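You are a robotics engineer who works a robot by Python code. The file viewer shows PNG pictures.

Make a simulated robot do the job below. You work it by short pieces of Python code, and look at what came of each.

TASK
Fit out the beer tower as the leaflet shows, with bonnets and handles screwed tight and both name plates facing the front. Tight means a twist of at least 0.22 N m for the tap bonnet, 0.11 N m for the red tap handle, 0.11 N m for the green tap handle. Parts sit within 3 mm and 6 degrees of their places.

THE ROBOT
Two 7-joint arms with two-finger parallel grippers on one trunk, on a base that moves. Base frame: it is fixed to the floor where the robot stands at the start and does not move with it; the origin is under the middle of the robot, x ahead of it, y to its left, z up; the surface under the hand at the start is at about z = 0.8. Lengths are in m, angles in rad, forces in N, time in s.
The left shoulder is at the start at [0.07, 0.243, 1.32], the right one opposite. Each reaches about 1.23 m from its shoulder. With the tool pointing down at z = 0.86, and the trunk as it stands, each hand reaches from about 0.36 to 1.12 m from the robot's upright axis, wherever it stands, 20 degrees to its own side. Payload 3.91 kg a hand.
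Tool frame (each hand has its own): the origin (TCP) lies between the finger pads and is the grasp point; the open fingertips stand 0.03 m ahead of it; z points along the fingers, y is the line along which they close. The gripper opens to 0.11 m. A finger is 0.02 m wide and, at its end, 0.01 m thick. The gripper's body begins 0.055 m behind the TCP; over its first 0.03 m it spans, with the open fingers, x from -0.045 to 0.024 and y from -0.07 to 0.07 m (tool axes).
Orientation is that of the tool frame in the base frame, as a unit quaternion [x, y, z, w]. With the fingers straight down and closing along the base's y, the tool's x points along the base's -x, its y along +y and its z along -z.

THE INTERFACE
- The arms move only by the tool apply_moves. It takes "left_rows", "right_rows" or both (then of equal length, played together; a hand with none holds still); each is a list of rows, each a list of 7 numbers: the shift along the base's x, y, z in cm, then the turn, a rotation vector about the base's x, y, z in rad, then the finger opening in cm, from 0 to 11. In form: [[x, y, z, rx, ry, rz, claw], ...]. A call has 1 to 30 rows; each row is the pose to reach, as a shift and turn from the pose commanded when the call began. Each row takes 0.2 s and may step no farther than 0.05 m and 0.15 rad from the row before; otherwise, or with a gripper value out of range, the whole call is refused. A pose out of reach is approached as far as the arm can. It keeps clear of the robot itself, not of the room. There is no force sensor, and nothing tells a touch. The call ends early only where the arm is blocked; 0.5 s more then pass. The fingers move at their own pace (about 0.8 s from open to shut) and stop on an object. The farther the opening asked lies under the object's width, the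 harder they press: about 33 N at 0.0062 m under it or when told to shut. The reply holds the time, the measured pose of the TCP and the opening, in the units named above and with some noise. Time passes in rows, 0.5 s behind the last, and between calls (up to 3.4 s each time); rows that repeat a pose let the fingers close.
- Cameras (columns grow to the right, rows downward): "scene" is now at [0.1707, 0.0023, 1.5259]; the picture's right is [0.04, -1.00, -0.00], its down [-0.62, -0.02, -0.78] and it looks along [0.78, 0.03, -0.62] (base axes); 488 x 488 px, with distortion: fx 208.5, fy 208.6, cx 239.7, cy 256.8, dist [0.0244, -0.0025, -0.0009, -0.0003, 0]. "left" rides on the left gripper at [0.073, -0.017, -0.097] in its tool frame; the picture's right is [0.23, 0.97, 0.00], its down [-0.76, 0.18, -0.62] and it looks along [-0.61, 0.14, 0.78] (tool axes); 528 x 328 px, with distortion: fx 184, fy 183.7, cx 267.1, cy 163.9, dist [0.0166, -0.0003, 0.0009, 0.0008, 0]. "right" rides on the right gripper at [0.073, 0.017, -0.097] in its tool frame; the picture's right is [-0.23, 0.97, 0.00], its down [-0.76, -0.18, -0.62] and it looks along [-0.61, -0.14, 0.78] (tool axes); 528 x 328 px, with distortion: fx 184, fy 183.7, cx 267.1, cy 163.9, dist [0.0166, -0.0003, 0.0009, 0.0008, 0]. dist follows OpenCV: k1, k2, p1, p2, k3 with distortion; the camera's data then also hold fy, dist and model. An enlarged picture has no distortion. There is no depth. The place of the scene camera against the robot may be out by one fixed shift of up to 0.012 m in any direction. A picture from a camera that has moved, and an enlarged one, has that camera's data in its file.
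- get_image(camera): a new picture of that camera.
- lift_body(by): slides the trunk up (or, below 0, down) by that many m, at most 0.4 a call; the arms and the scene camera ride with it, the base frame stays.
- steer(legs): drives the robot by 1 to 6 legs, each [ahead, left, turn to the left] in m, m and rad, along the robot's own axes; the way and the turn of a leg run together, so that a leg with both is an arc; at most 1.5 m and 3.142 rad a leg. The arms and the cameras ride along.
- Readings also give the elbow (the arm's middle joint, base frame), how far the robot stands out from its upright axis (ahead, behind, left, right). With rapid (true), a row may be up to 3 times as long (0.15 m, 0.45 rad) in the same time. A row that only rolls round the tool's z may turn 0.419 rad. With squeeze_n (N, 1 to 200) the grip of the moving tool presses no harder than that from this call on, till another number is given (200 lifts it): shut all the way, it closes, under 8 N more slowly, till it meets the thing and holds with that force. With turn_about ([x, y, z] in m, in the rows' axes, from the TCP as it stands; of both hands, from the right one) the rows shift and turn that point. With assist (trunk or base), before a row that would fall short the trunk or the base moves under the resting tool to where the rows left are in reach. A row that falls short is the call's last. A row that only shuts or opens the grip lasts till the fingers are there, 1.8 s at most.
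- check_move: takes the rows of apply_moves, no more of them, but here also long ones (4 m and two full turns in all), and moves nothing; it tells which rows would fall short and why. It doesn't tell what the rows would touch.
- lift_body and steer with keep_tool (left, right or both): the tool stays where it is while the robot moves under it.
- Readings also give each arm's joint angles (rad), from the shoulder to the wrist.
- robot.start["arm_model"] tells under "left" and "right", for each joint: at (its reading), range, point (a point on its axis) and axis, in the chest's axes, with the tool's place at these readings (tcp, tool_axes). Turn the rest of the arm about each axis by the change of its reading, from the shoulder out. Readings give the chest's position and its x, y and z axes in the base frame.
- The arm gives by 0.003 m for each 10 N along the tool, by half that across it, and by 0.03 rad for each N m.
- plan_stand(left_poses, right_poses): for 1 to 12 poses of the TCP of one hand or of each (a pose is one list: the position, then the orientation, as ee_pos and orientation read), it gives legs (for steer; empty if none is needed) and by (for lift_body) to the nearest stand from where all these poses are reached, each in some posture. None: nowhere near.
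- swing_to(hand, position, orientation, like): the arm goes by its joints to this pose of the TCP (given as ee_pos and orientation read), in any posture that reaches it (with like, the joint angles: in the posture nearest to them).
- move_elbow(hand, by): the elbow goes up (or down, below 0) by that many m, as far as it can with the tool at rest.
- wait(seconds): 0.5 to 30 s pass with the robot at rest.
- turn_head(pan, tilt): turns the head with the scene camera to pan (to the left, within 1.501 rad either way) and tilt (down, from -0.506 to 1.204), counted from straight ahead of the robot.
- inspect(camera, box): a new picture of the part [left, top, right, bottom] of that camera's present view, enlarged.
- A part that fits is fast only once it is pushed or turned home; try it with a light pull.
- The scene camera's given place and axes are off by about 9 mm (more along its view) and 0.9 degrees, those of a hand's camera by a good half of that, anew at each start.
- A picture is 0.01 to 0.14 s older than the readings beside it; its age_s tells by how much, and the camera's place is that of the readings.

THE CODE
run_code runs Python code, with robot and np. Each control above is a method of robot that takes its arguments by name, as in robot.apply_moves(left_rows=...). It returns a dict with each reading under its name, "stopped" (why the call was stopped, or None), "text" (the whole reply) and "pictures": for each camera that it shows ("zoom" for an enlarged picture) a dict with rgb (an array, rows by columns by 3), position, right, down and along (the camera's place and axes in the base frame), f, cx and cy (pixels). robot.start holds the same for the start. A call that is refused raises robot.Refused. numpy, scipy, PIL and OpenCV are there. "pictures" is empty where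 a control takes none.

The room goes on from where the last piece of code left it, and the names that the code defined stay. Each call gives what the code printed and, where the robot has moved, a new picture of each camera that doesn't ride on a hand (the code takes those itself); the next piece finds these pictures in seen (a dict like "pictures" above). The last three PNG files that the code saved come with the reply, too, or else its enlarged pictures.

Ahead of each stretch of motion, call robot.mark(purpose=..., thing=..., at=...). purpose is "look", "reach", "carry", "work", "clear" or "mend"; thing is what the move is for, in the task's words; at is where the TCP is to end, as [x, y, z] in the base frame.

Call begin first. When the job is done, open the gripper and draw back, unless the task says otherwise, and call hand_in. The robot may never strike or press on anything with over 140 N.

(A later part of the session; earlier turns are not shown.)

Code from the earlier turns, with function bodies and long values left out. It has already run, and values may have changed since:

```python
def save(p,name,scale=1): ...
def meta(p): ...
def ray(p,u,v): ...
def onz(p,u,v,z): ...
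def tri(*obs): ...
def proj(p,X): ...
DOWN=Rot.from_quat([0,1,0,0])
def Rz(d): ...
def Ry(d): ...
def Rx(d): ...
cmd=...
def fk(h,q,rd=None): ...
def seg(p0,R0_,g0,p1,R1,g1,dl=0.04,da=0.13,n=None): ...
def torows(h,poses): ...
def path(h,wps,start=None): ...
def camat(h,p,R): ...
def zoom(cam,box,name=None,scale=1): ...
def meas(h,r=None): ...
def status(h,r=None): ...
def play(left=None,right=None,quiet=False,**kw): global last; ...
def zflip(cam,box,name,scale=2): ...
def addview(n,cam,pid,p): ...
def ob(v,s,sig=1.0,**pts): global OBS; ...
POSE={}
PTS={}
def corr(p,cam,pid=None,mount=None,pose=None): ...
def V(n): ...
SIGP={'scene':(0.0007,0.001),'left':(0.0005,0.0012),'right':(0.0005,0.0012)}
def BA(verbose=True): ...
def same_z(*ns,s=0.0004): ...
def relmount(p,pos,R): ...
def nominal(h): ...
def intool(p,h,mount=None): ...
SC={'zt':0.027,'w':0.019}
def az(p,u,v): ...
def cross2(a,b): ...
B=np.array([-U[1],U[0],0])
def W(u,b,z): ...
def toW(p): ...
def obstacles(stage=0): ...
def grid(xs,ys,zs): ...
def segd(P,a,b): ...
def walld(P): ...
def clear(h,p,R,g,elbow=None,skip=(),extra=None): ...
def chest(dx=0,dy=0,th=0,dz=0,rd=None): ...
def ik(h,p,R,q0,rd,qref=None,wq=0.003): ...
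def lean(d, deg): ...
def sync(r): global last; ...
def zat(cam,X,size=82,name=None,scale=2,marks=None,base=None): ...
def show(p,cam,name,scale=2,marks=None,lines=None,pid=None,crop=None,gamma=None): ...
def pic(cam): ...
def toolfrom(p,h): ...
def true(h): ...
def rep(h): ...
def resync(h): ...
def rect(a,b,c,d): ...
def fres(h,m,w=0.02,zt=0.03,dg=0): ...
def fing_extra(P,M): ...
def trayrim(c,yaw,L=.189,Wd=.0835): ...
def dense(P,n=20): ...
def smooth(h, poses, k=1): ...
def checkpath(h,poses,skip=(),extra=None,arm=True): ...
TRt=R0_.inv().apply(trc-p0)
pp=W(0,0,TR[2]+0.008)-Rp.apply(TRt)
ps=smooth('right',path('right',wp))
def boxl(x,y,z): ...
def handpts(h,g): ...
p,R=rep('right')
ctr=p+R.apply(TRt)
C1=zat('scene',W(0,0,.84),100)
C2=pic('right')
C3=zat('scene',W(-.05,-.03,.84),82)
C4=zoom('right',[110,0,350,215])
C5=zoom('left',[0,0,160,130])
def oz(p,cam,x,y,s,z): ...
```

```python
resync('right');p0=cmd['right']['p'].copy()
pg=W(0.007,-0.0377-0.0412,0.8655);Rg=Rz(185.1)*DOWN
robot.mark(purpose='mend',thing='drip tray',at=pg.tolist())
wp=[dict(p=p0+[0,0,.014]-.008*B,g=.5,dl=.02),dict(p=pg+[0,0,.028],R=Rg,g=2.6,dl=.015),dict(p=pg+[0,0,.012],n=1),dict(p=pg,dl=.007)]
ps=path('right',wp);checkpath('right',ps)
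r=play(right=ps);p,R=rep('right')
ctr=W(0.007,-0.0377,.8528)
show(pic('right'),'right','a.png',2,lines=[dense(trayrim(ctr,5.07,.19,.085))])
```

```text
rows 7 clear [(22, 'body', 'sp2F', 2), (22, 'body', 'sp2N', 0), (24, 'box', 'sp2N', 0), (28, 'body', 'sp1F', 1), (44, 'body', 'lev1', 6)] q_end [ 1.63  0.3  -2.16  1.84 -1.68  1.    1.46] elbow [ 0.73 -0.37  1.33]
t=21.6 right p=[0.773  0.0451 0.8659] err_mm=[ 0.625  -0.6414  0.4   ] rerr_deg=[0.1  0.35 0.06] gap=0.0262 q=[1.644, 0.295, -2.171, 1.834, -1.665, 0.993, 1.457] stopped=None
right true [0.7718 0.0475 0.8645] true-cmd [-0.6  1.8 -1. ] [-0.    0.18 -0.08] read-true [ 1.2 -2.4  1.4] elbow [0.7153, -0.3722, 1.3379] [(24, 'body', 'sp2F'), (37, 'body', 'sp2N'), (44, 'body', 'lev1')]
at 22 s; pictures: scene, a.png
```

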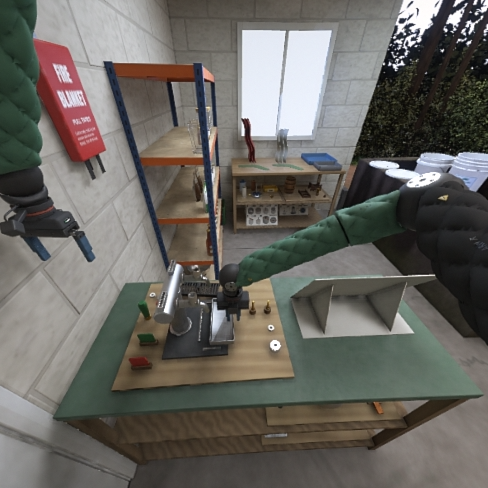

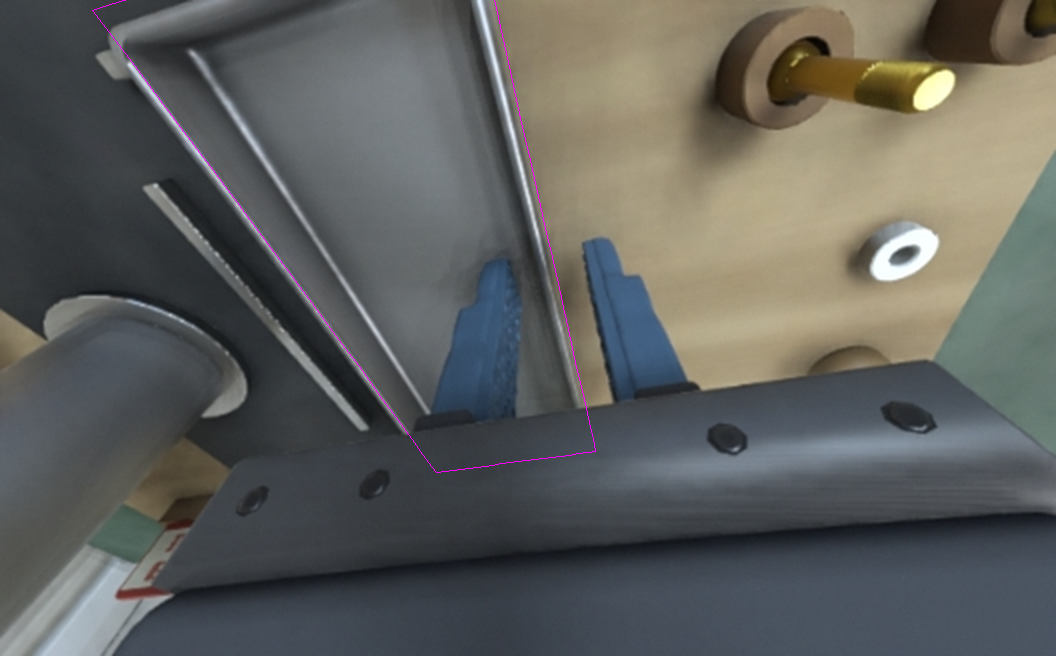

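```python
D1=zoom('right',[35,0,155,75]);show(D1,'right','a.png',2,lines=[dense(trayrim(ctr,5.07,.19,.085))],marks=['rFl','rbF'],gamma=.7)
D2=zat('scene',W(0,-.03,.85),82);show(D2,'scene','b.png',2,lines=[dense(trayrim(ctr,5.07,.19,.085))],marks=['rFl','rbF','rNl','rNr','rbN'],gamma=.7)
D3=zoom('right',[290,0,490,150]);show(D3,'right','c.png',2,marks=['lev1','w1'],gamma=.7)
```

```text
at 22 s; pictures: a.png, b.png, c.png
```

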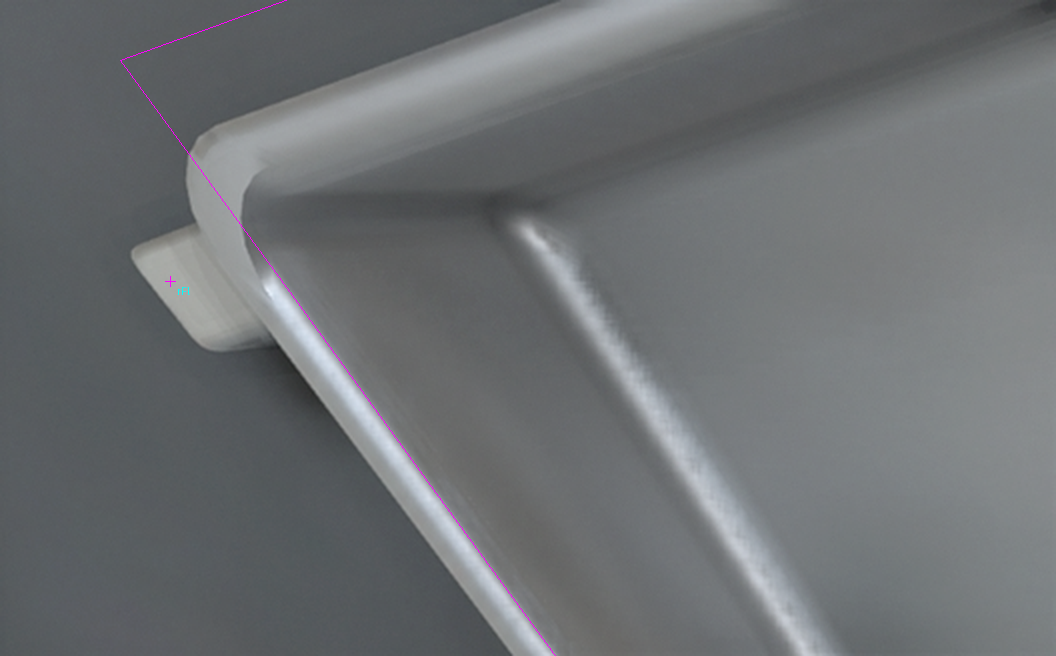

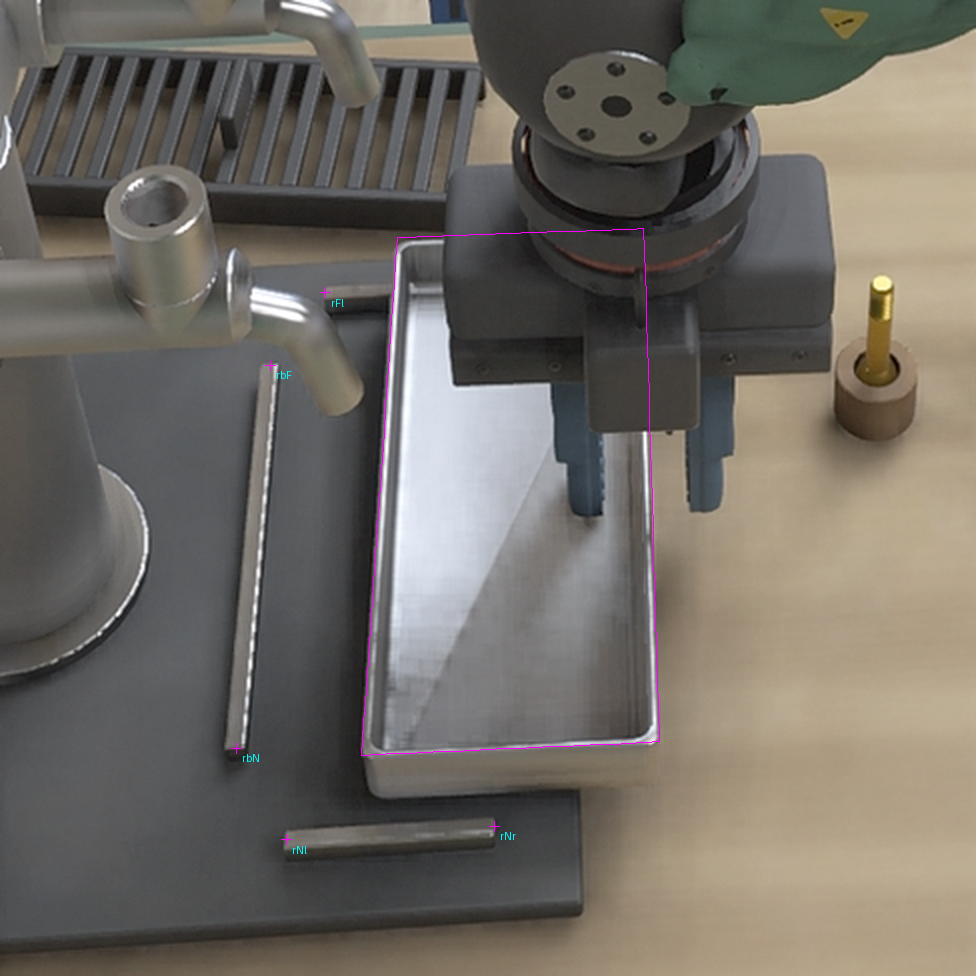

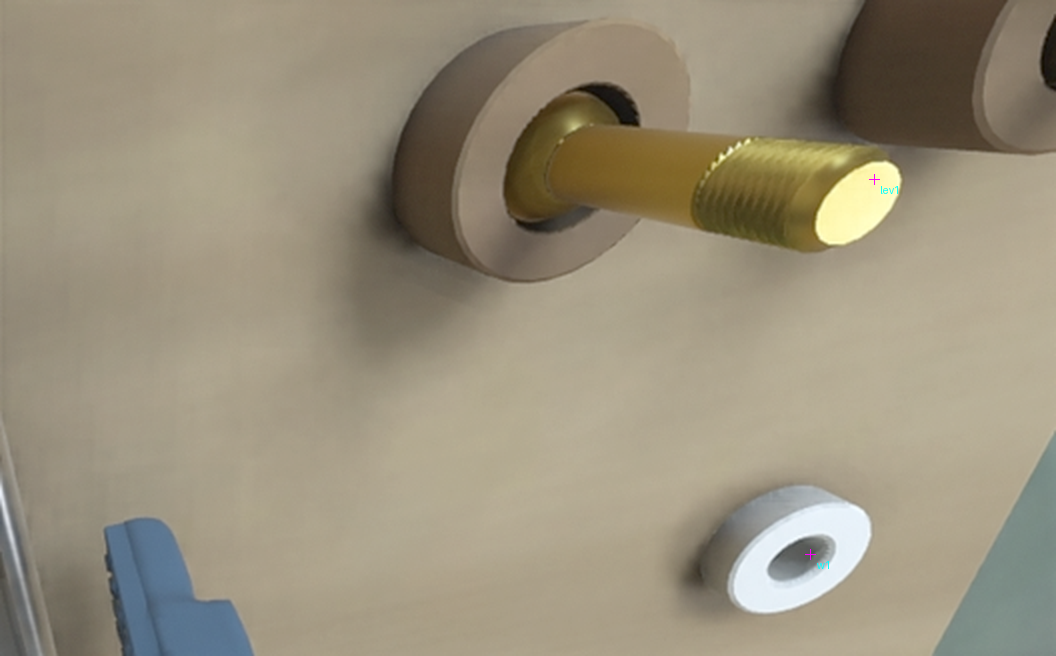

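```python
SIGP['right']=SIGP['left']=(0.0009,0.0012)
addview('D1','right','r3',D1);addview('D3','right','r3',D3);addview('D2','scene','s3',D2)
D4=zoom('right',[60,80,200,225]);addview('D4','right','r3',D4);show(D4,'right','a.png',2,marks=['rbF','rbN'],gamma=.7)
ob('D1',2,3,rFl=(165,300),t2FB=(132,155))
ob('D3',2,1.5,lev1=(858,202),w1=(801,559))
ob('D2',2,1,t2FB=(396,241),rFl=(326,293),rbF=(269,365),rbN=(236,748),rNl=(286,839),rNr=(494,826),lev1=(881,284),tapN=(156,203))
BA(verbose=['t2FB','lev1','w1','tapN']);print(toW(PTS['t2FB']))
```

```text
rms 0.456014457804407 bad [('ZR2', 'grNR', [2.3, 2.5])]
scene [ 1.5 -1.7 10.7] [-0.16 -0.16 -0.15] sd [1.7 2.1 1.8] [0.1  0.11 0.09]
left [-1.9 -0.5  6.6] [-0.33  0.18  0.02] sd [0.4 1.3 1.6] [0.13 0.15 0.08]
right [-5.7  2.7  4.7] [ 0.51 -0.04 -0.11] sd [0.2 1.2 1.6] [0.08 0.08 0.06]
l0 [-0.4  0.5 -0.1] [-0.    0.02  0.01]
l1 [0.6 0.2 0.3] [ 0.02 -0.03  0.01]
r0 [0.6 0.2 0.1] [-0.02  0.01 -0.02]
r1 [-0.6 -0.1  0. ] [-0.01 -0.01 -0.  ]
r2 [-0.9 -0.1 -0.1] [-0.    0.01  0.04]
r3 [ 0.6 -0.8 -0.2] [-0.02  0.01  0.02]
s0 [ 0.3 -0.  -0.1] [0.01 0.   0.01]
s1 [-0.2  0.1 -0.1] [-0.   -0.01 -0.  ]
s2 [ 0.  0. -0.] [-0.01 -0.    0.01]
s3 [-0.  -0.1  0.2] [ 0.    0.   -0.01]
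lev1 [ 0.8245 -0.0284  0.8777] [0.6 0.5 2.1]
t2FB [0.8558 0.1374 0.8545] [0.7 0.9 2.3]
tapN [0.698  0.1572 1.0548] [0.8 0.7 2.1]
w1 [ 0.7514 -0.0964  0.8212] [0.6 0.6 2.1]
[0.0999 0.0032 0.8545]
at 22 s; pictures: a.png
```

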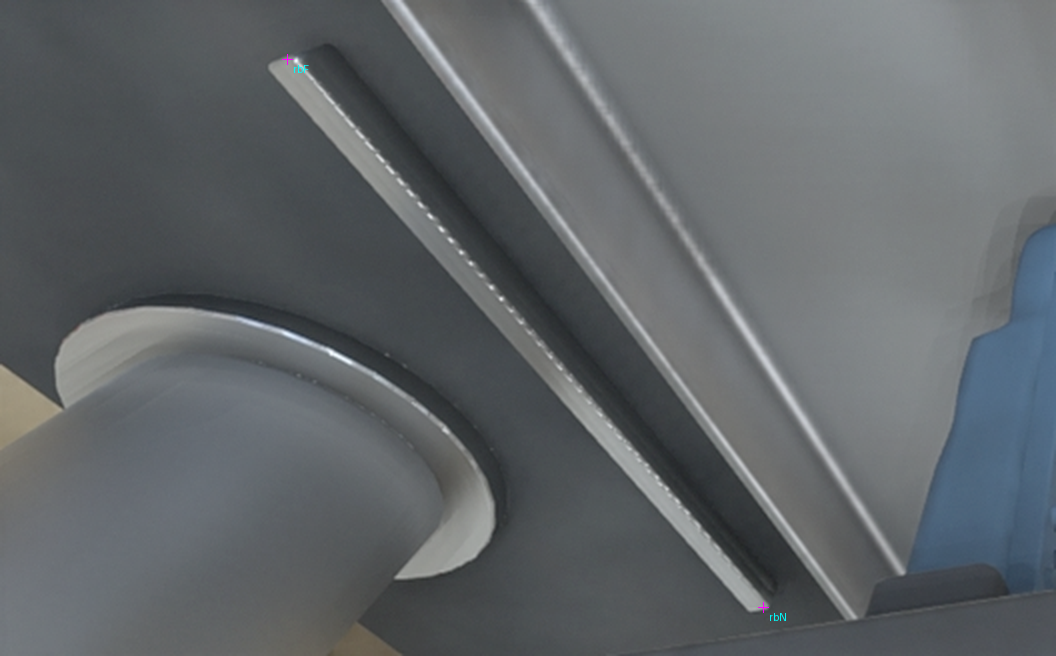

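```python
resync('right');cmd['right']['p']=cmd['right']['p']+POSE['r3'][:3];p0=cmd['right']['p'].copy();w0=toW(p0);print(w0)
pe=W(w0[0]-0.0055,-0.0408,w0[2]+0.0005)
robot.mark(purpose='mend',thing='drip tray',at=(pe-[0,0,.007]).tolist())
wp=[dict(g=0,n=1),dict(p=W(w0[0]-0.002,-0.050,w0[2]+0.0005),R=Rz(186.2)*DOWN,n=3),dict(p=pe,n=2)]
r=play(right=path('right',wp));p,R=rep('right');print(toW(p))
ctr=W(0,0,.8545)
E1=zat('scene',W(0,0,.85),82);show(E1,'scene','a.png',2,lines=[dense(trayrim(ctr,6.2,.189,.0845))],marks=['rFl','rbF','rNl','rNr','rbN'],gamma=.7)
E2=pic('right');show(E2,'right','b.png',2,lines=[dense(trayrim(ctr,6.2,.189,.0845))],marks=['rFl','rbF','rNl','rNr','rbN','w1','lev1'],gamma=.7)
```

```text
[ 0.0071 -0.0779  0.8643]
t=23.6 right p=[0.7633 0.0813 0.8655] err_mm=[ 0.3734 -1.7392  0.6675] rerr_deg=[-0.45 -0.25 -0.13] gap=0.0022 q=[1.632, 0.236, -2.154, 1.815, -1.672, 1.012, 1.487] stopped=None
right true [0.7624 0.0836 0.8647] true-cmd [-0.6  0.6 -0.2] [-0.43 -0.21 -0.08] read-true [ 0.9 -2.3  0.8] elbow [0.7259, -0.3378, 1.3323] [(18, 'box', 'sp2N'), (24, 'flange', 'sp2F'), (25, 'flange', 'sp2N')]
[ 0.0011 -0.0402  0.8647]
at 24 s; pictures: scene, a.png, b.png
```

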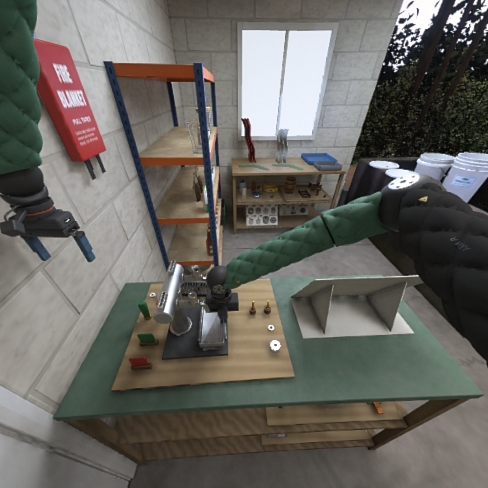

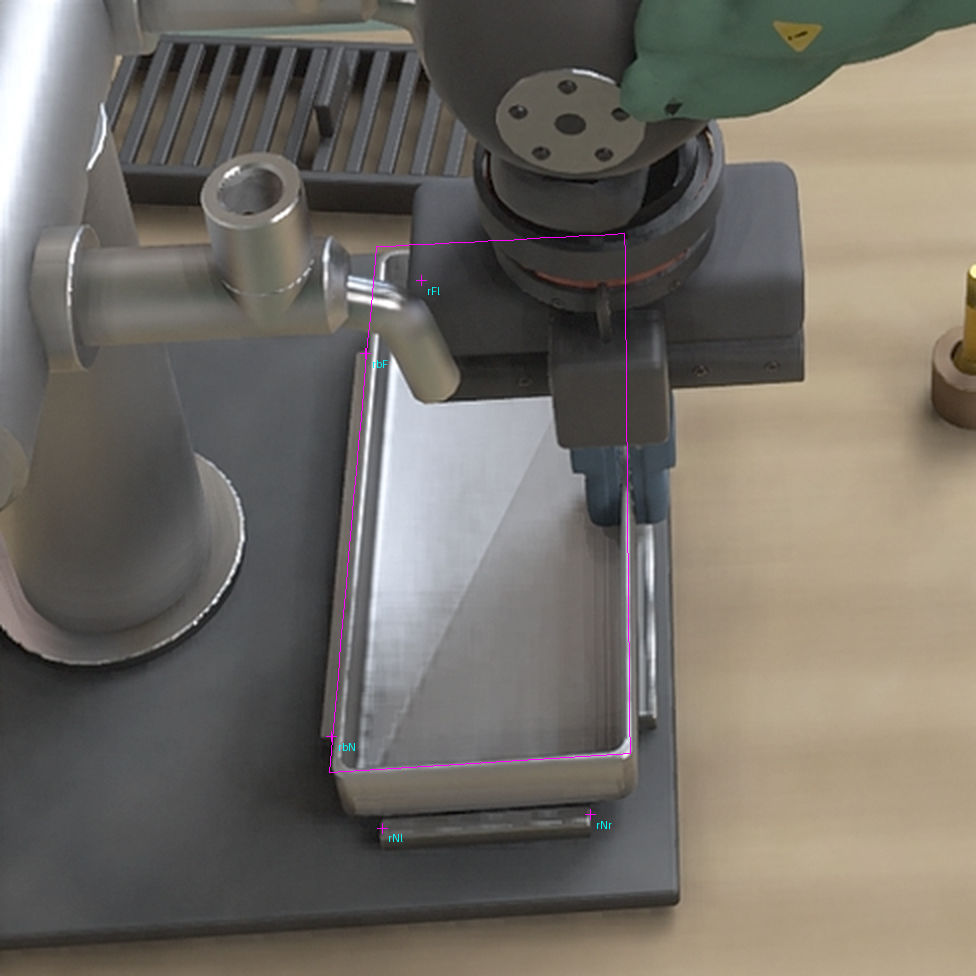

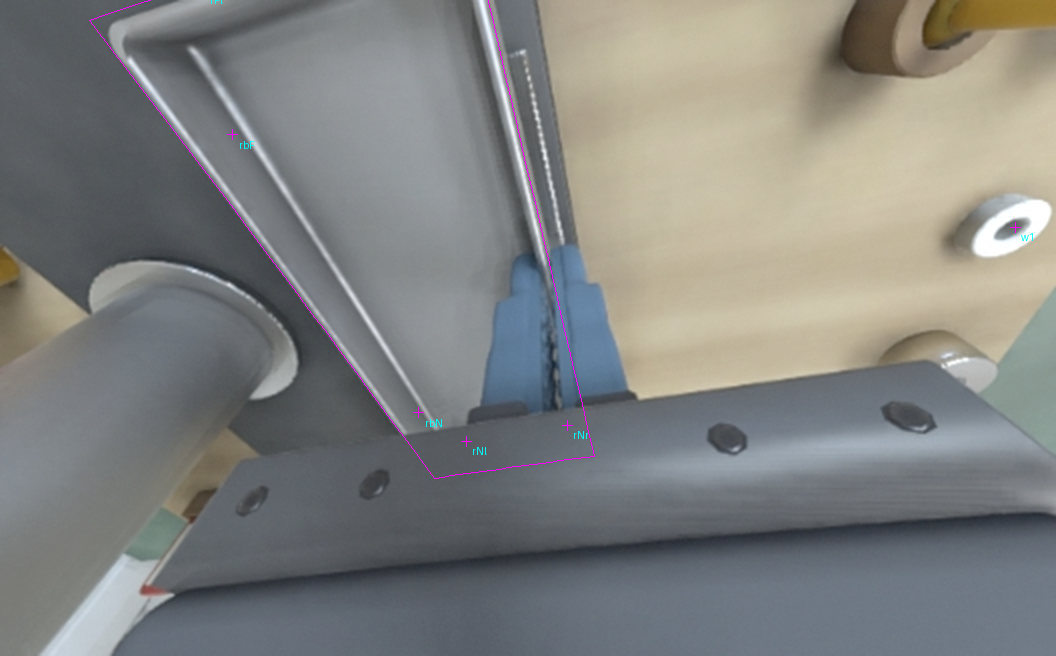

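```python
p0=cmd['right']['p'].copy()
r=play(right=path('right',[dict(p=p0-[0,0,.006],n=2),dict(n=1),dict(g=1.6,n=1)]));p,R=rep('right');print(toW(p))
ctr=W(0,0,.8455)
E1=zat('scene',W(0,0,.85),82);show(E1,'scene','a.png',2,lines=[dense(trayrim(ctr,6.2,.189,.0845))],marks=['rFl','rbF','rNl','rNr','rbN'],gamma=.7)
E2=pic('right');show(E2,'right','b.png',2,lines=[dense(trayrim(ctr,6.2,.189,.0845))],marks=['rFl','rfF','w1','lev1'],gamma=.7)
```

```text
t=25.4 right p=[0.7653 0.0814 0.8605] err_mm=[ 2.3734 -1.6392  1.6675] rerr_deg=[ 0.12 -0.11 -0.13] gap=0.0166 q=[1.623, 0.237, -2.154, 1.81, -1.677, 1.004, 1.485] stopped=None
right true [0.7634 0.0826 0.859 ] true-cmd [ 0.5 -0.5  0.1] [ 0.05 -0.26 -0.05] read-true [ 1.9 -1.2  1.5] elbow [0.7195, -0.3381, 1.3284] [(23, 'box', 'sp2N'), (25, 'flange', 'sp2F'), (26, 'ball', 'sp1F')]
[ 0.0021 -0.0413  0.859 ]
at 25 s; pictures: scene, a.png, b.png
```

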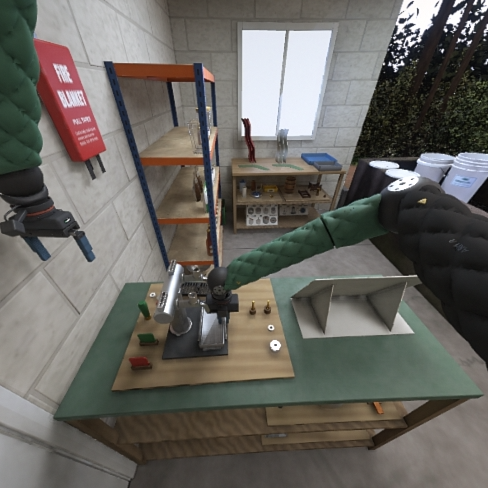

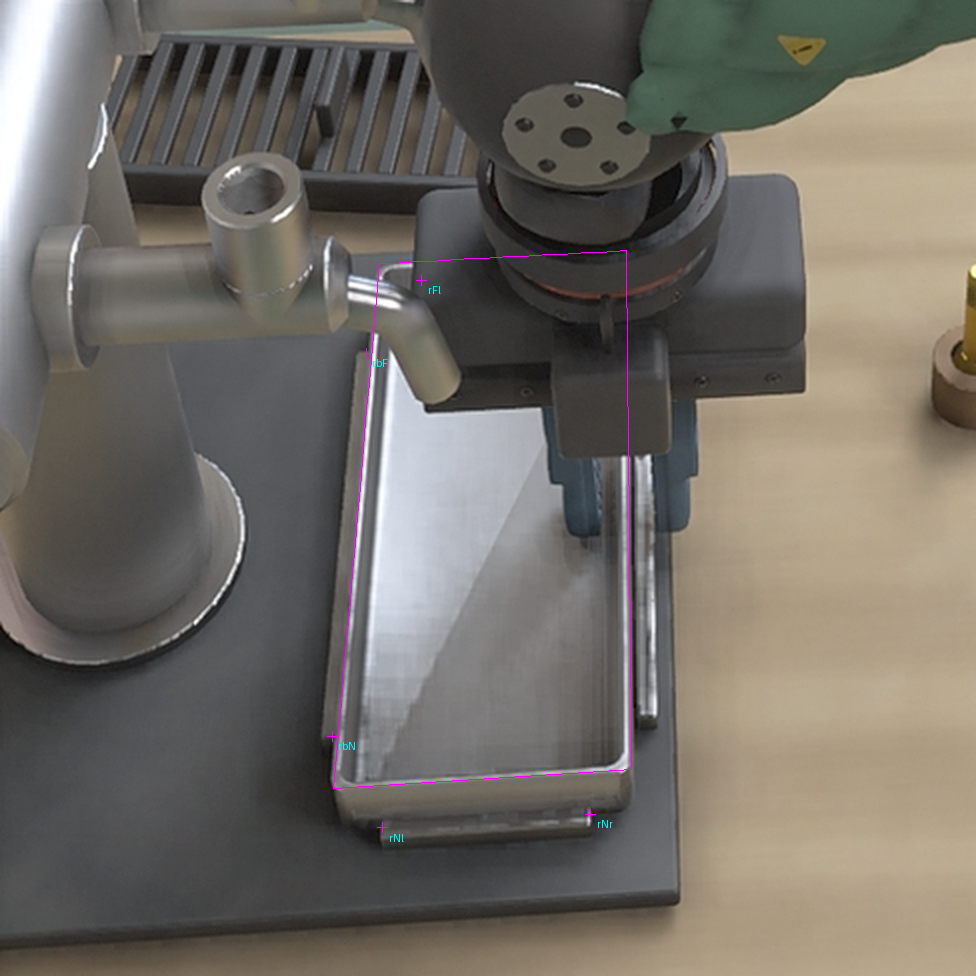

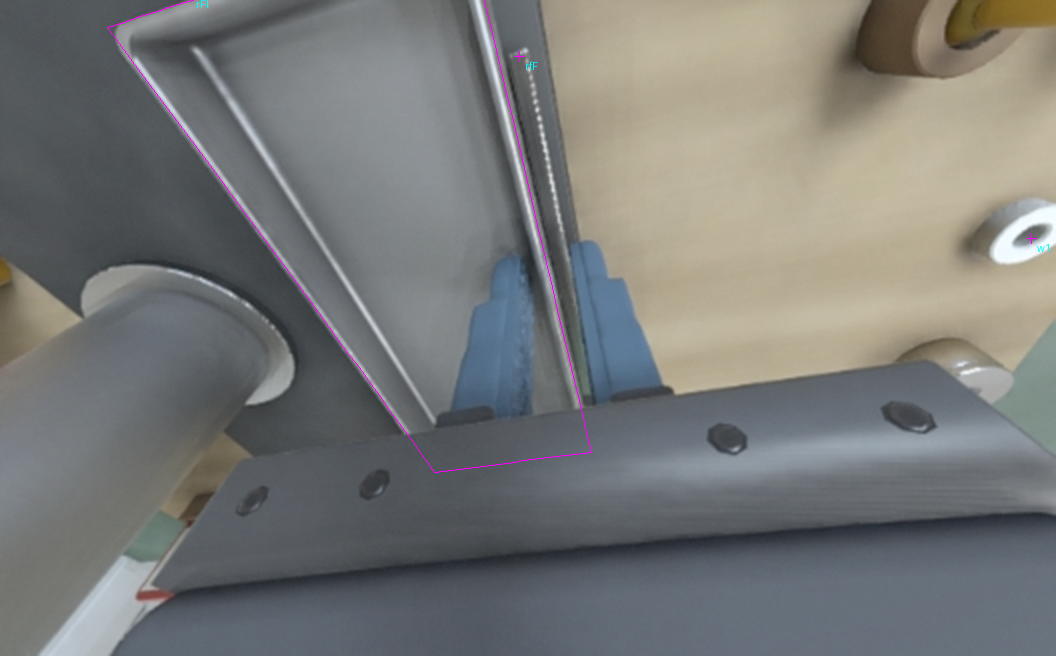

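```python
resync('right');p0=cmd['right']['p'].copy()
GR=rect('grFL','grFR','grNR','grNL');dG=Rz(-0.55).apply([1,0,0]);th=27
Rg=lean(dG,th)*Rz(179.45)*DOWN
tip=GR-0.003*dG;tip[2]=GR[2]+0.0065
pg=tip-Rg.apply([0,0,SC['zt']]);print(pg,toW(pg))
wp=[dict(p=p0+[0,0,.022],dl=.022),dict(p=W(.01,-.085,.905),g=2.6),dict(p=W(.15,-.085,.925),R=lean(dG,10)*Rz(183)*DOWN),dict(p=W(.215,.0,.925),R=lean(dG,22)*Rz(181)*DOWN),dict(p=pg-Rg.apply([0,0,.035]),R=Rg,dl=.03)]
ps=smooth('right',path('right',wp));checkpath('right',ps+[(pg,Rg,2.6)])
print(robot.check_move(right_rows=torows('right',ps+[(pg,Rg,2.6)]))['text'])
```

```text
centre [0.9311 0.2086 0.8303] L 0.17558847808509032 W 0.07032093506040413 yawL 89.49527732846771 yawS 0.4420792544085053
[0.9411 0.2085 0.8623] [0.1923 0.0647 0.8623]
rows 14 clear [(17, 'body', 'sp2F', 2), (21, 'body', 'sp1F', 2), (22, 'box', 'sp2N', 0), (27, 'body', 'sp2N', 0), (40, 'body', 'bodyF', 2), (40, 'tip', 'lev1', 3)] q_end [ 1.4  -0.11 -1.94  0.83 -1.07  1.49  0.87] elbow [ 0.72 -0.15  1.21]
every row is in reach
at 25 s; pictures: scene
```

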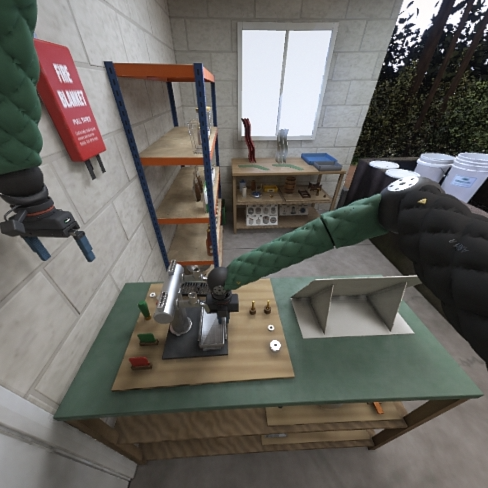

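```python
robot.mark(purpose='reach',thing='drip grate',at=pg.tolist())
r=play(right=ps);p,R=rep('right')
def gratel(c,yaw,L=.176,Wd=.0705):
    R=Rz(yaw);fin=np.array([c+R.apply([0,b*.017,z]) for b,z in[(1,0),(1,.0185),(-1,.0185),(-1,0)]])
    return [dense(trayrim(c,yaw,L,Wd)),dense(fin)]
F1=pic('right');show(F1,'right','a.png',2,lines=gratel(GR,89.45),gamma=.6)
F2=zat('right',GR,110);show(F2,'right','b.png',2,lines=gratel(GR,89.45),gamma=.6)
F3=zat('scene',GR,82);show(F3,'scene','c.png',2,lines=gratel(GR,89.45),gamma=.6)
```

```text
t=28.6 right p=[0.9573 0.2058 0.8973] err_mm=[ 0.3221 -2.5158  3.7918] rerr_deg=[-0.02  0.29 -0.03] gap=0.0258 q=[1.438, -0.108, -1.929, 0.81, -1.059, 1.527, 0.855] stopped=None
right true [0.9571 0.2065 0.8961] true-cmd [ 0.1 -1.8  2.6] [-0.15  0.23 -0.11] read-true [ 0.2 -0.7  1.2] elbow [0.7165, -0.1505, 1.2378] [(85, 'forearm', 'tapF'), (94, 'forearm', 'bodyF'), (96, 'forearm', 'sp1F')]
at 29 s; pictures: scene, a.png, b.png, c.png
```

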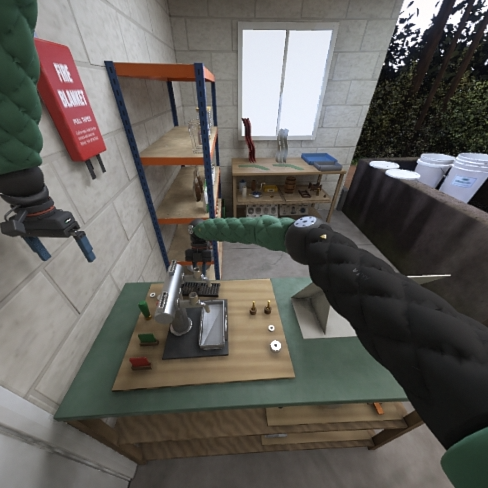

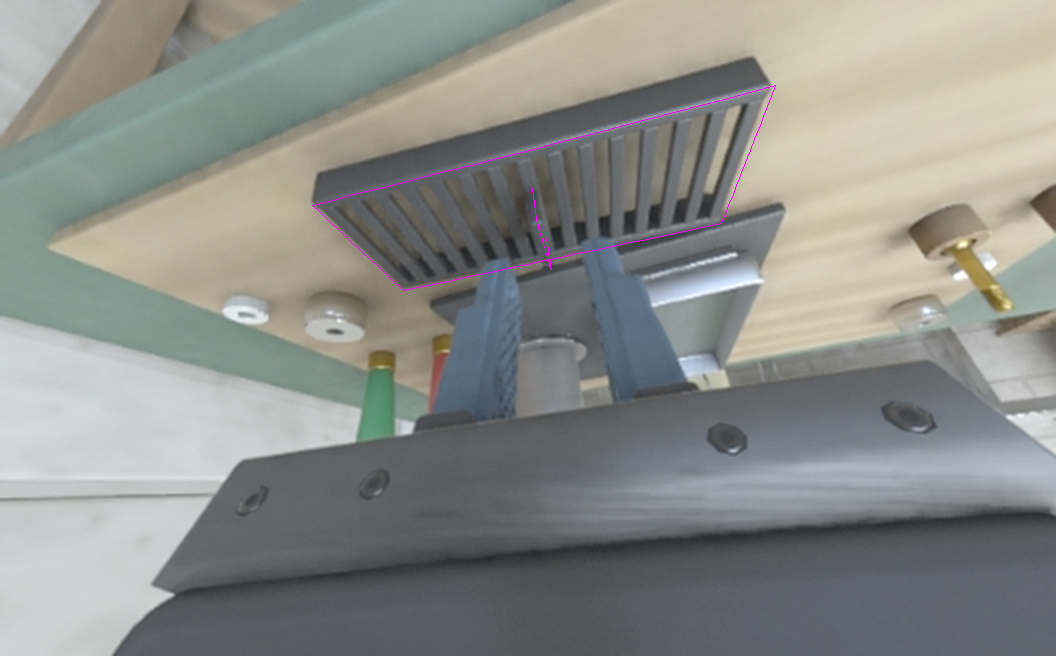

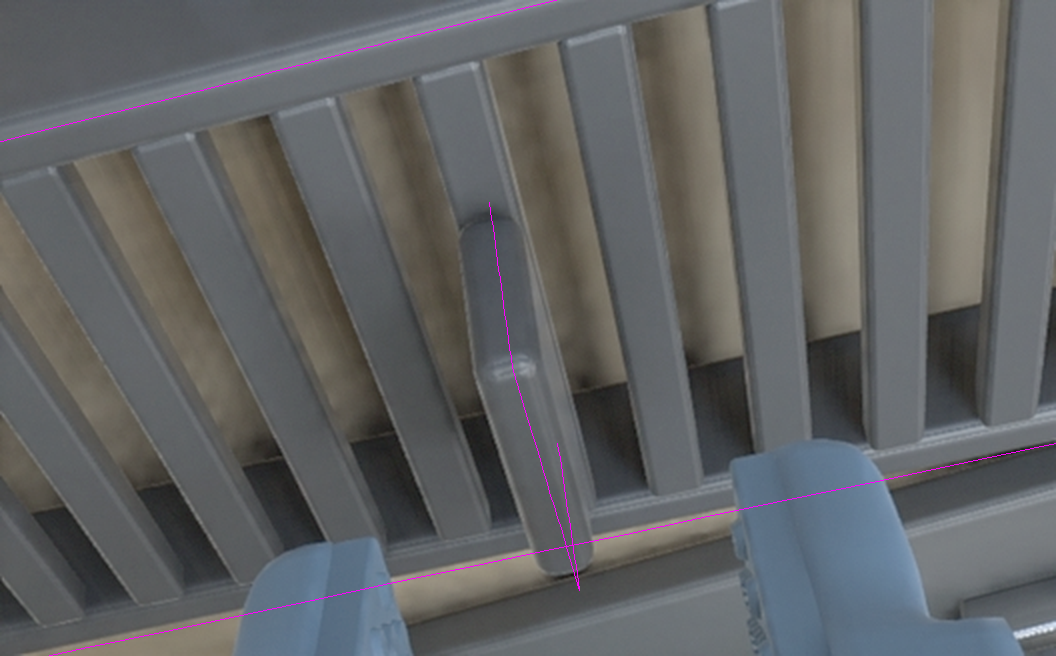

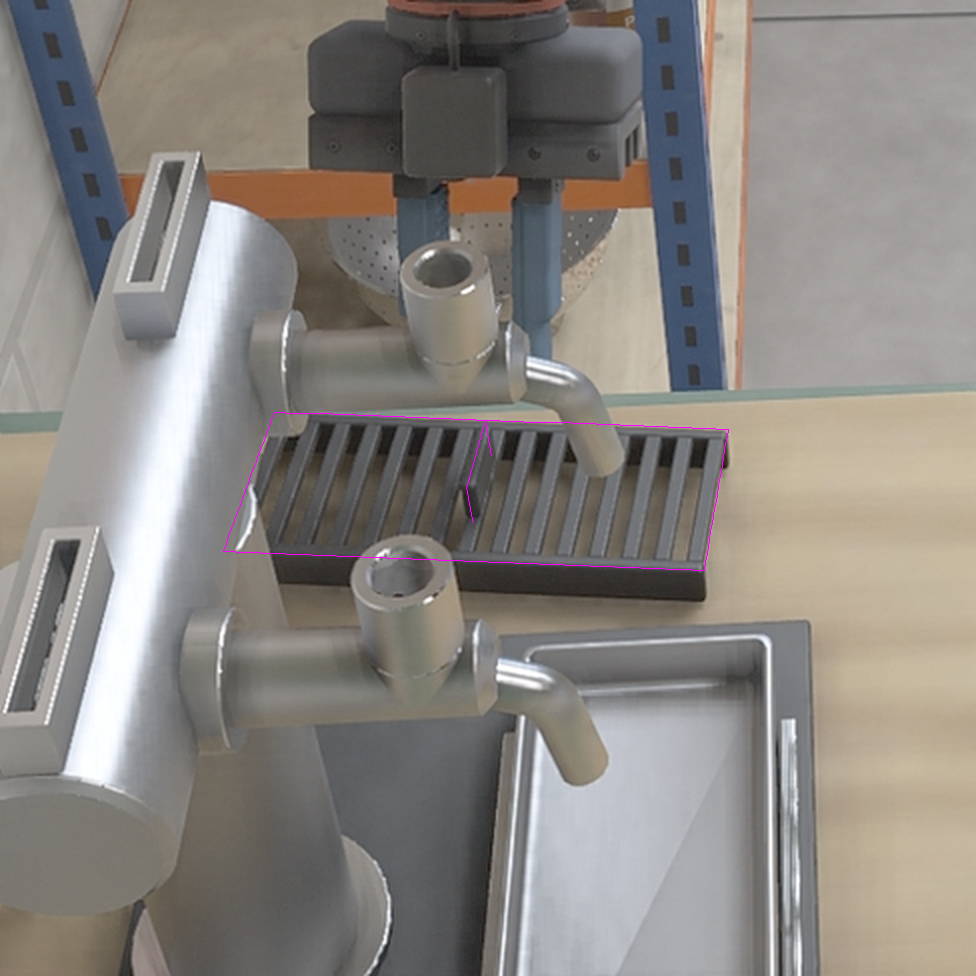

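```python
rep('right')
F4=zoom('right',[105,135,225,215]);show(F4,'right','a.png',2,marks=['w2','b2'],gamma=.8)
F5=zat('scene',W(0,0,.845),82);show(F5,'scene','b.png',2,lines=[dense(trayrim(ctr,6.2,.189,.0845))],gamma=.8)
p,R=true('right');off=p-cmd['right']['p'];print(off)
cmd['right']['p']=cmd['right']['p']+0.5*off;cmd['right']['R']=R
r=play(right=path('right',[dict(p=pg-Rg.apply([0,0,.008]),R=Rg,n=2),dict(p=pg,n=1),dict(n=1),dict(g=0,n=1)]));p,R=rep('right')
F6=pic('right');show(F6,'right','c.png',2,lines=gratel(GR,89.45),gamma=.6)
```

```text
right true [0.9571 0.2065 0.8961] true-cmd [ 0.1 -1.8  2.6] [-0.15  0.23 -0.11] read-true [ 0.2 -0.7  1.2] elbow [0.7165, -0.1505, 1.2378] [(85, 'forearm', 'tapF'), (94, 'forearm', 'bodyF'), (96, 'forearm', 'sp1F')]
[ 0.0001 -0.0018  0.0026]
t=30.0 right p=[0.9417 0.2074 0.8626] err_mm=[ 0.611  -1.0683  0.277 ] rerr_deg=[-0.02 -0.07 -0.03] gap=0.0048 q=[1.407, -0.105, -1.943, 0.833, -1.08, 1.484, 0.867] stopped=None
right true [0.9426 0.2074 0.8625] true-cmd [ 1.5 -1.   0.1] [-0.08 -0.18  0.08] read-true [-0.9 -0.   0.1] elbow [0.7146, -0.1499, 1.2161] [(65, 'forearm', 'tapF'), (70, 'forearm', 'bodyF'), (70, 'forearm', 'sp1F')]
at 30 s; pictures: scene, a.png, b.png, c.png
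```

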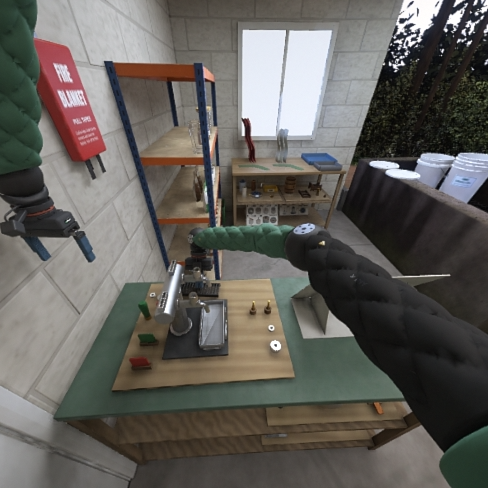

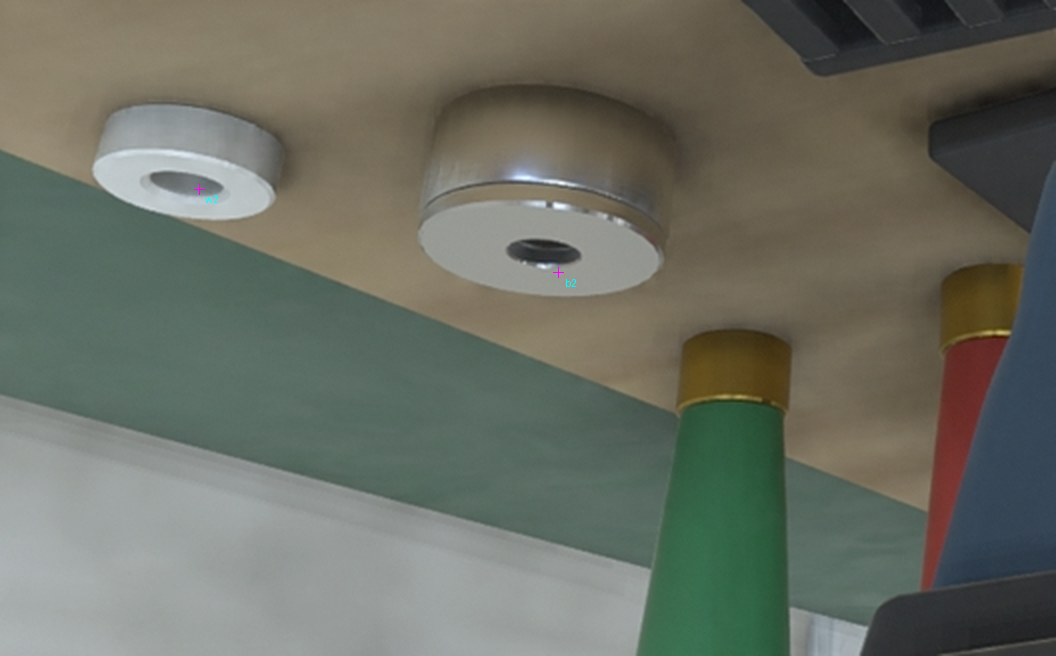

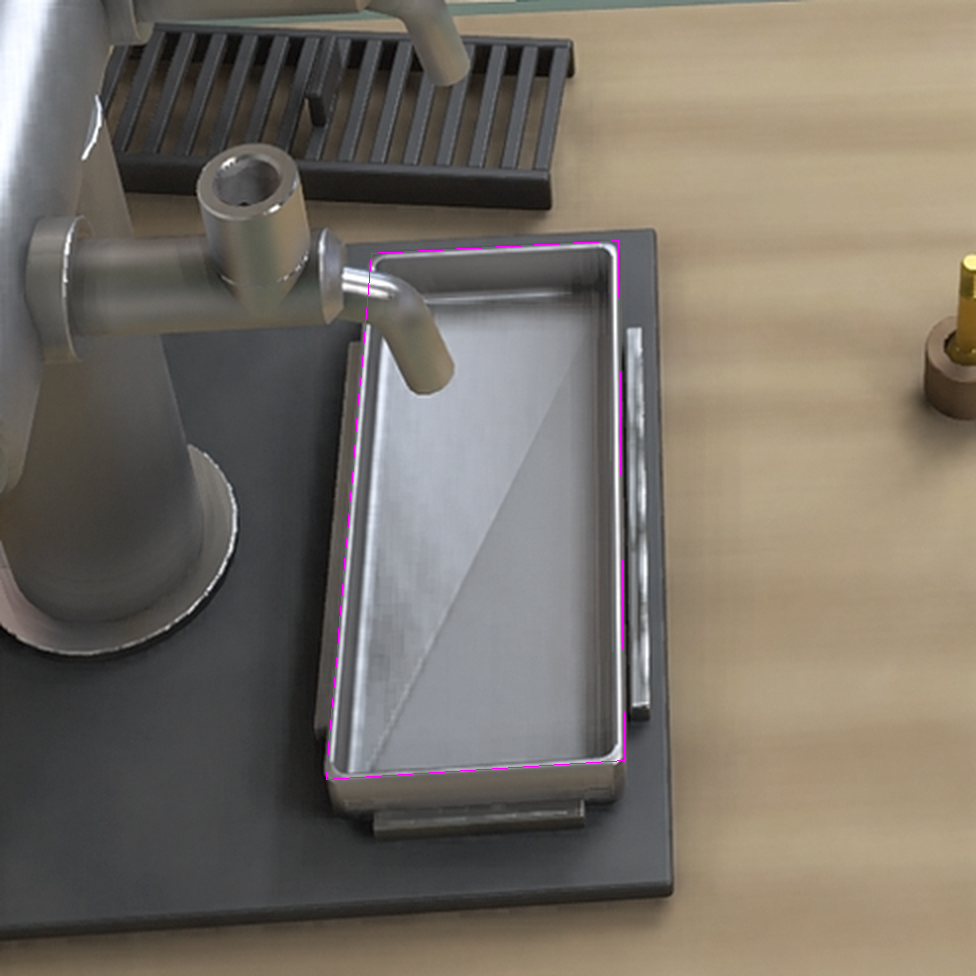

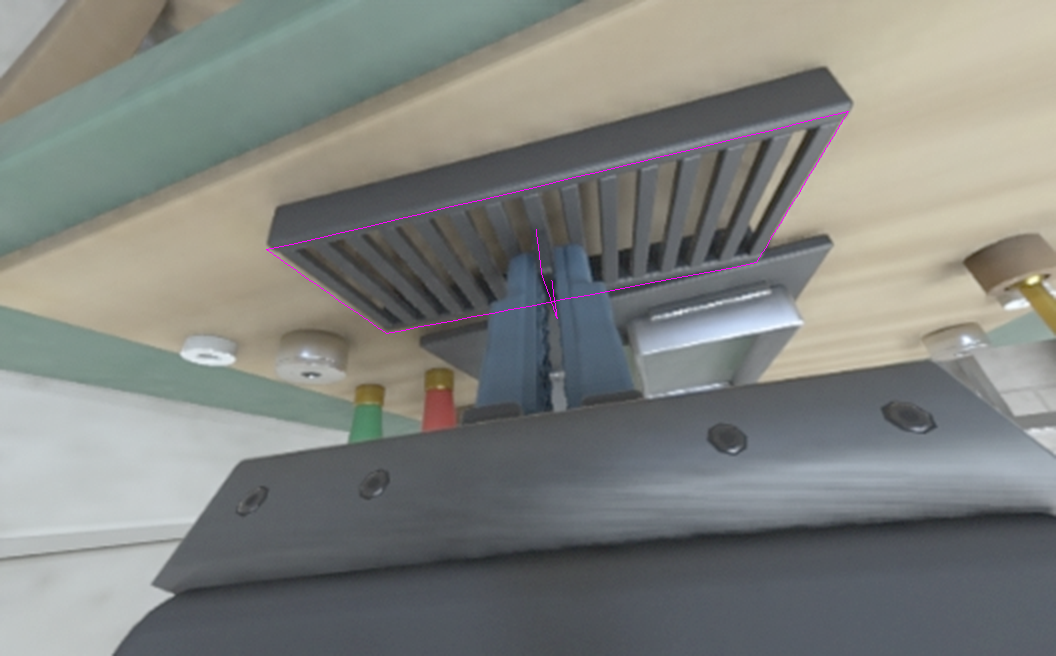

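```python
addview('F4','right','r4',F4);addview('F2','right','r4',F2);addview('F3','scene','s4',F3)
ob('F4',2,1.3,w2=(185,183),b2=(543,251));ob('F4',2,3,bpFL=(931,157))
ob('F3',2,1,tapF=(443,268),tapN=(402,572),sF_fl=(152,153),sF_fr=(198,152),sF_nr=(163,292),sF_nl=(114,293),sN_fl=(44,529),sN_fr=(99,527),rfF=(788,720),bpFR=(808,621))
p0,R0_=true('right');cmd['right']['p']=0.5*(cmd['right']['p']+p0)
gc=GR+[0,-0.0008,0];GRt=R0_.inv().apply(gc-p0);print(GRt)
heldg=[(R0_.inv().apply(np.r_[dense(trayrim(gc,89.45,.176,.0705),6),dense(trayrim(gc-[0,0,.018],89.45,.176,.0705),6)]-p0),0,'held')]
def gpose(u,b,z,yaw):
    R=Rz(yaw-89.45)*Rg;return dict(p=W(u,b,z)-R.apply(GRt),R=R)
print(toW(gc))
w0=toW(gc)
wp=[dict(gpose(w0[0],w0[1],.86,89.45),dl=.015),gpose(.185,.02,.9,75),gpose(.14,-.05,.908,40),gpose(.05,-.06,.895,12),dict(gpose(0,-.03,.88,6.2),dl=.03),dict(gpose(0,0,.8685,6.2),dl=.012)]
ps=smooth('right',path('right',wp));checkpath('right',ps,extra=heldg)
print(robot.check_move(right_rows=torows('right',ps))['text'])
```

```text
[ 0.0042 -0.0003  0.0339]
[0.1823 0.065  0.8303]
rows 19 clear [(15, 'body', 'sp2F', 18), (15, 'body', 'sp2N', 18), (26, 'held', 'lev1', 9), (28, 'box', 'sp2N', 18), (38, 'box', 'sp2F', 15), (44, 'box', 'sp1F', 14)] q_end [ 1.74  0.29 -2.26  1.89 -1.49  0.45  2.92] elbow [ 0.72 -0.37  1.38]
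every row is in reach
at 30 s; pictures: scene
```

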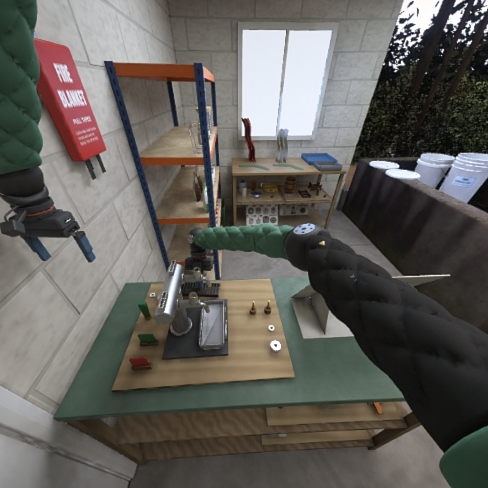

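```python
robot.mark(purpose='carry',thing='drip grate',at=gpose(0,0,.8425,6.2)['p'].tolist())
r=play(right=ps[:6]);p,R=rep('right')
def heldlines(Ls,p0,R0,p,R): return [R.apply(R0.inv().apply(L-p0))+p for L in Ls]
F7=pic('right');show(F7,'right','a.png',2,lines=heldlines(gratel(gc,89.45),p0,R0_,p,R),gamma=.6)
```

```text
t=31.8 right p=[0.9352 0.1277 0.9344] err_mm=[ 1.8192 -0.1892 -0.8914] rerr_deg=[-0.34  0.18  0.16] gap=0.0048 q=[1.525, 0.166, -1.927, 1.208, -0.991, 1.271, 1.375] stopped=None
right true [0.9348 0.1281 0.9326] true-cmd [ 1.4  0.2 -2.7] [-0.35  0.27  0.09] read-true [ 0.4 -0.4  1.8] elbow [0.7265, -0.2964, 1.2827] [(94, 'forearm', 'leaf'), (99, 'box', 'sp2F'), (99, 'box', 'sp1F')]
at 32 s; pictures: scene, a.png
```

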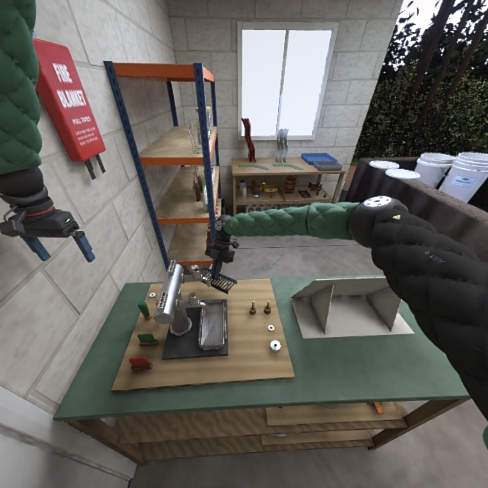

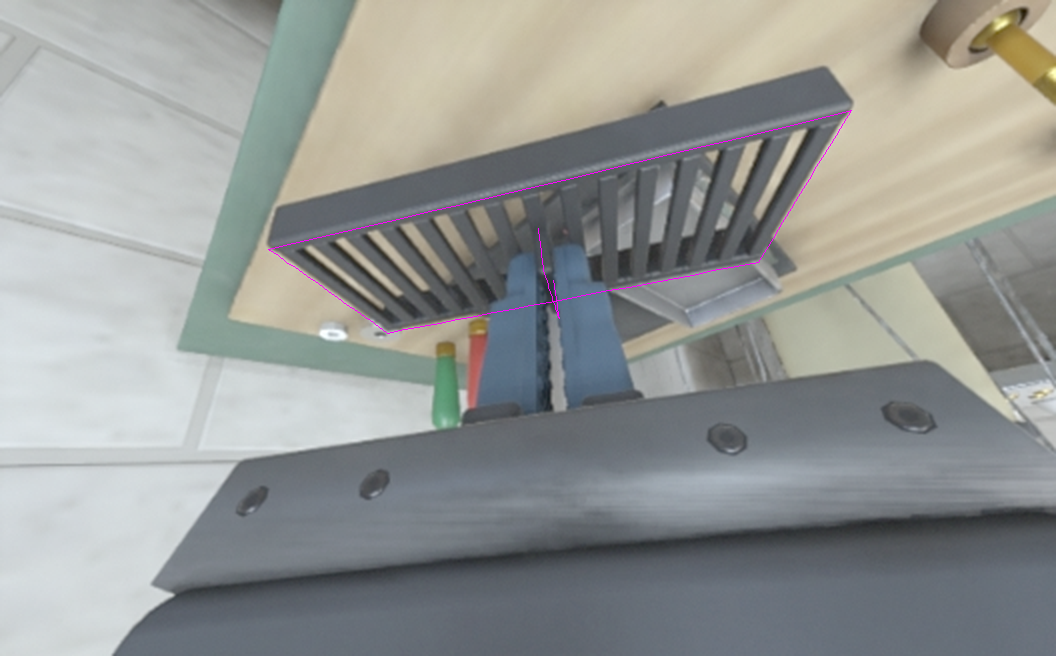

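```python
r=play(right=ps[6:]);p,R=rep('right');print(toW(p+R.apply(GRt)))
Ls=heldlines(gratel(gc,89.45),p0,R0_,p,R)+[dense(trayrim(ctr,6.2,.189,.0845))]
F7=pic('right');show(F7,'right','a.png',2,lines=Ls,gamma=.6)
F8=zat('scene',W(0,0,.85),82);show(F8,'scene','b.png',2,lines=Ls,gamma=.7)
```

```text
t=34.8 right p=[0.7592 0.1131 0.8983] err_mm=[ 1.3405  1.2744 -2.2914] rerr_deg=[-0.31  0.01  0.64] gap=0.0048 q=[1.77, 0.248, -2.316, 1.871, -1.433, 0.393, 2.882] stopped=None
right true [0.7589 0.113  0.8974] true-cmd [ 1.   1.2 -3.2] [-0.31  0.05  0.58] read-true [0.3 0.1 0.9] elbow [0.7138, -0.3498, 1.4006] [(16, 'body', 'sp2F'), (17, 'body', 'sp2N'), (27, 'box', 'sp2F')]
[0.001  0.0009 0.8653]
at 35 s; pictures: scene, a.png, b.png
```

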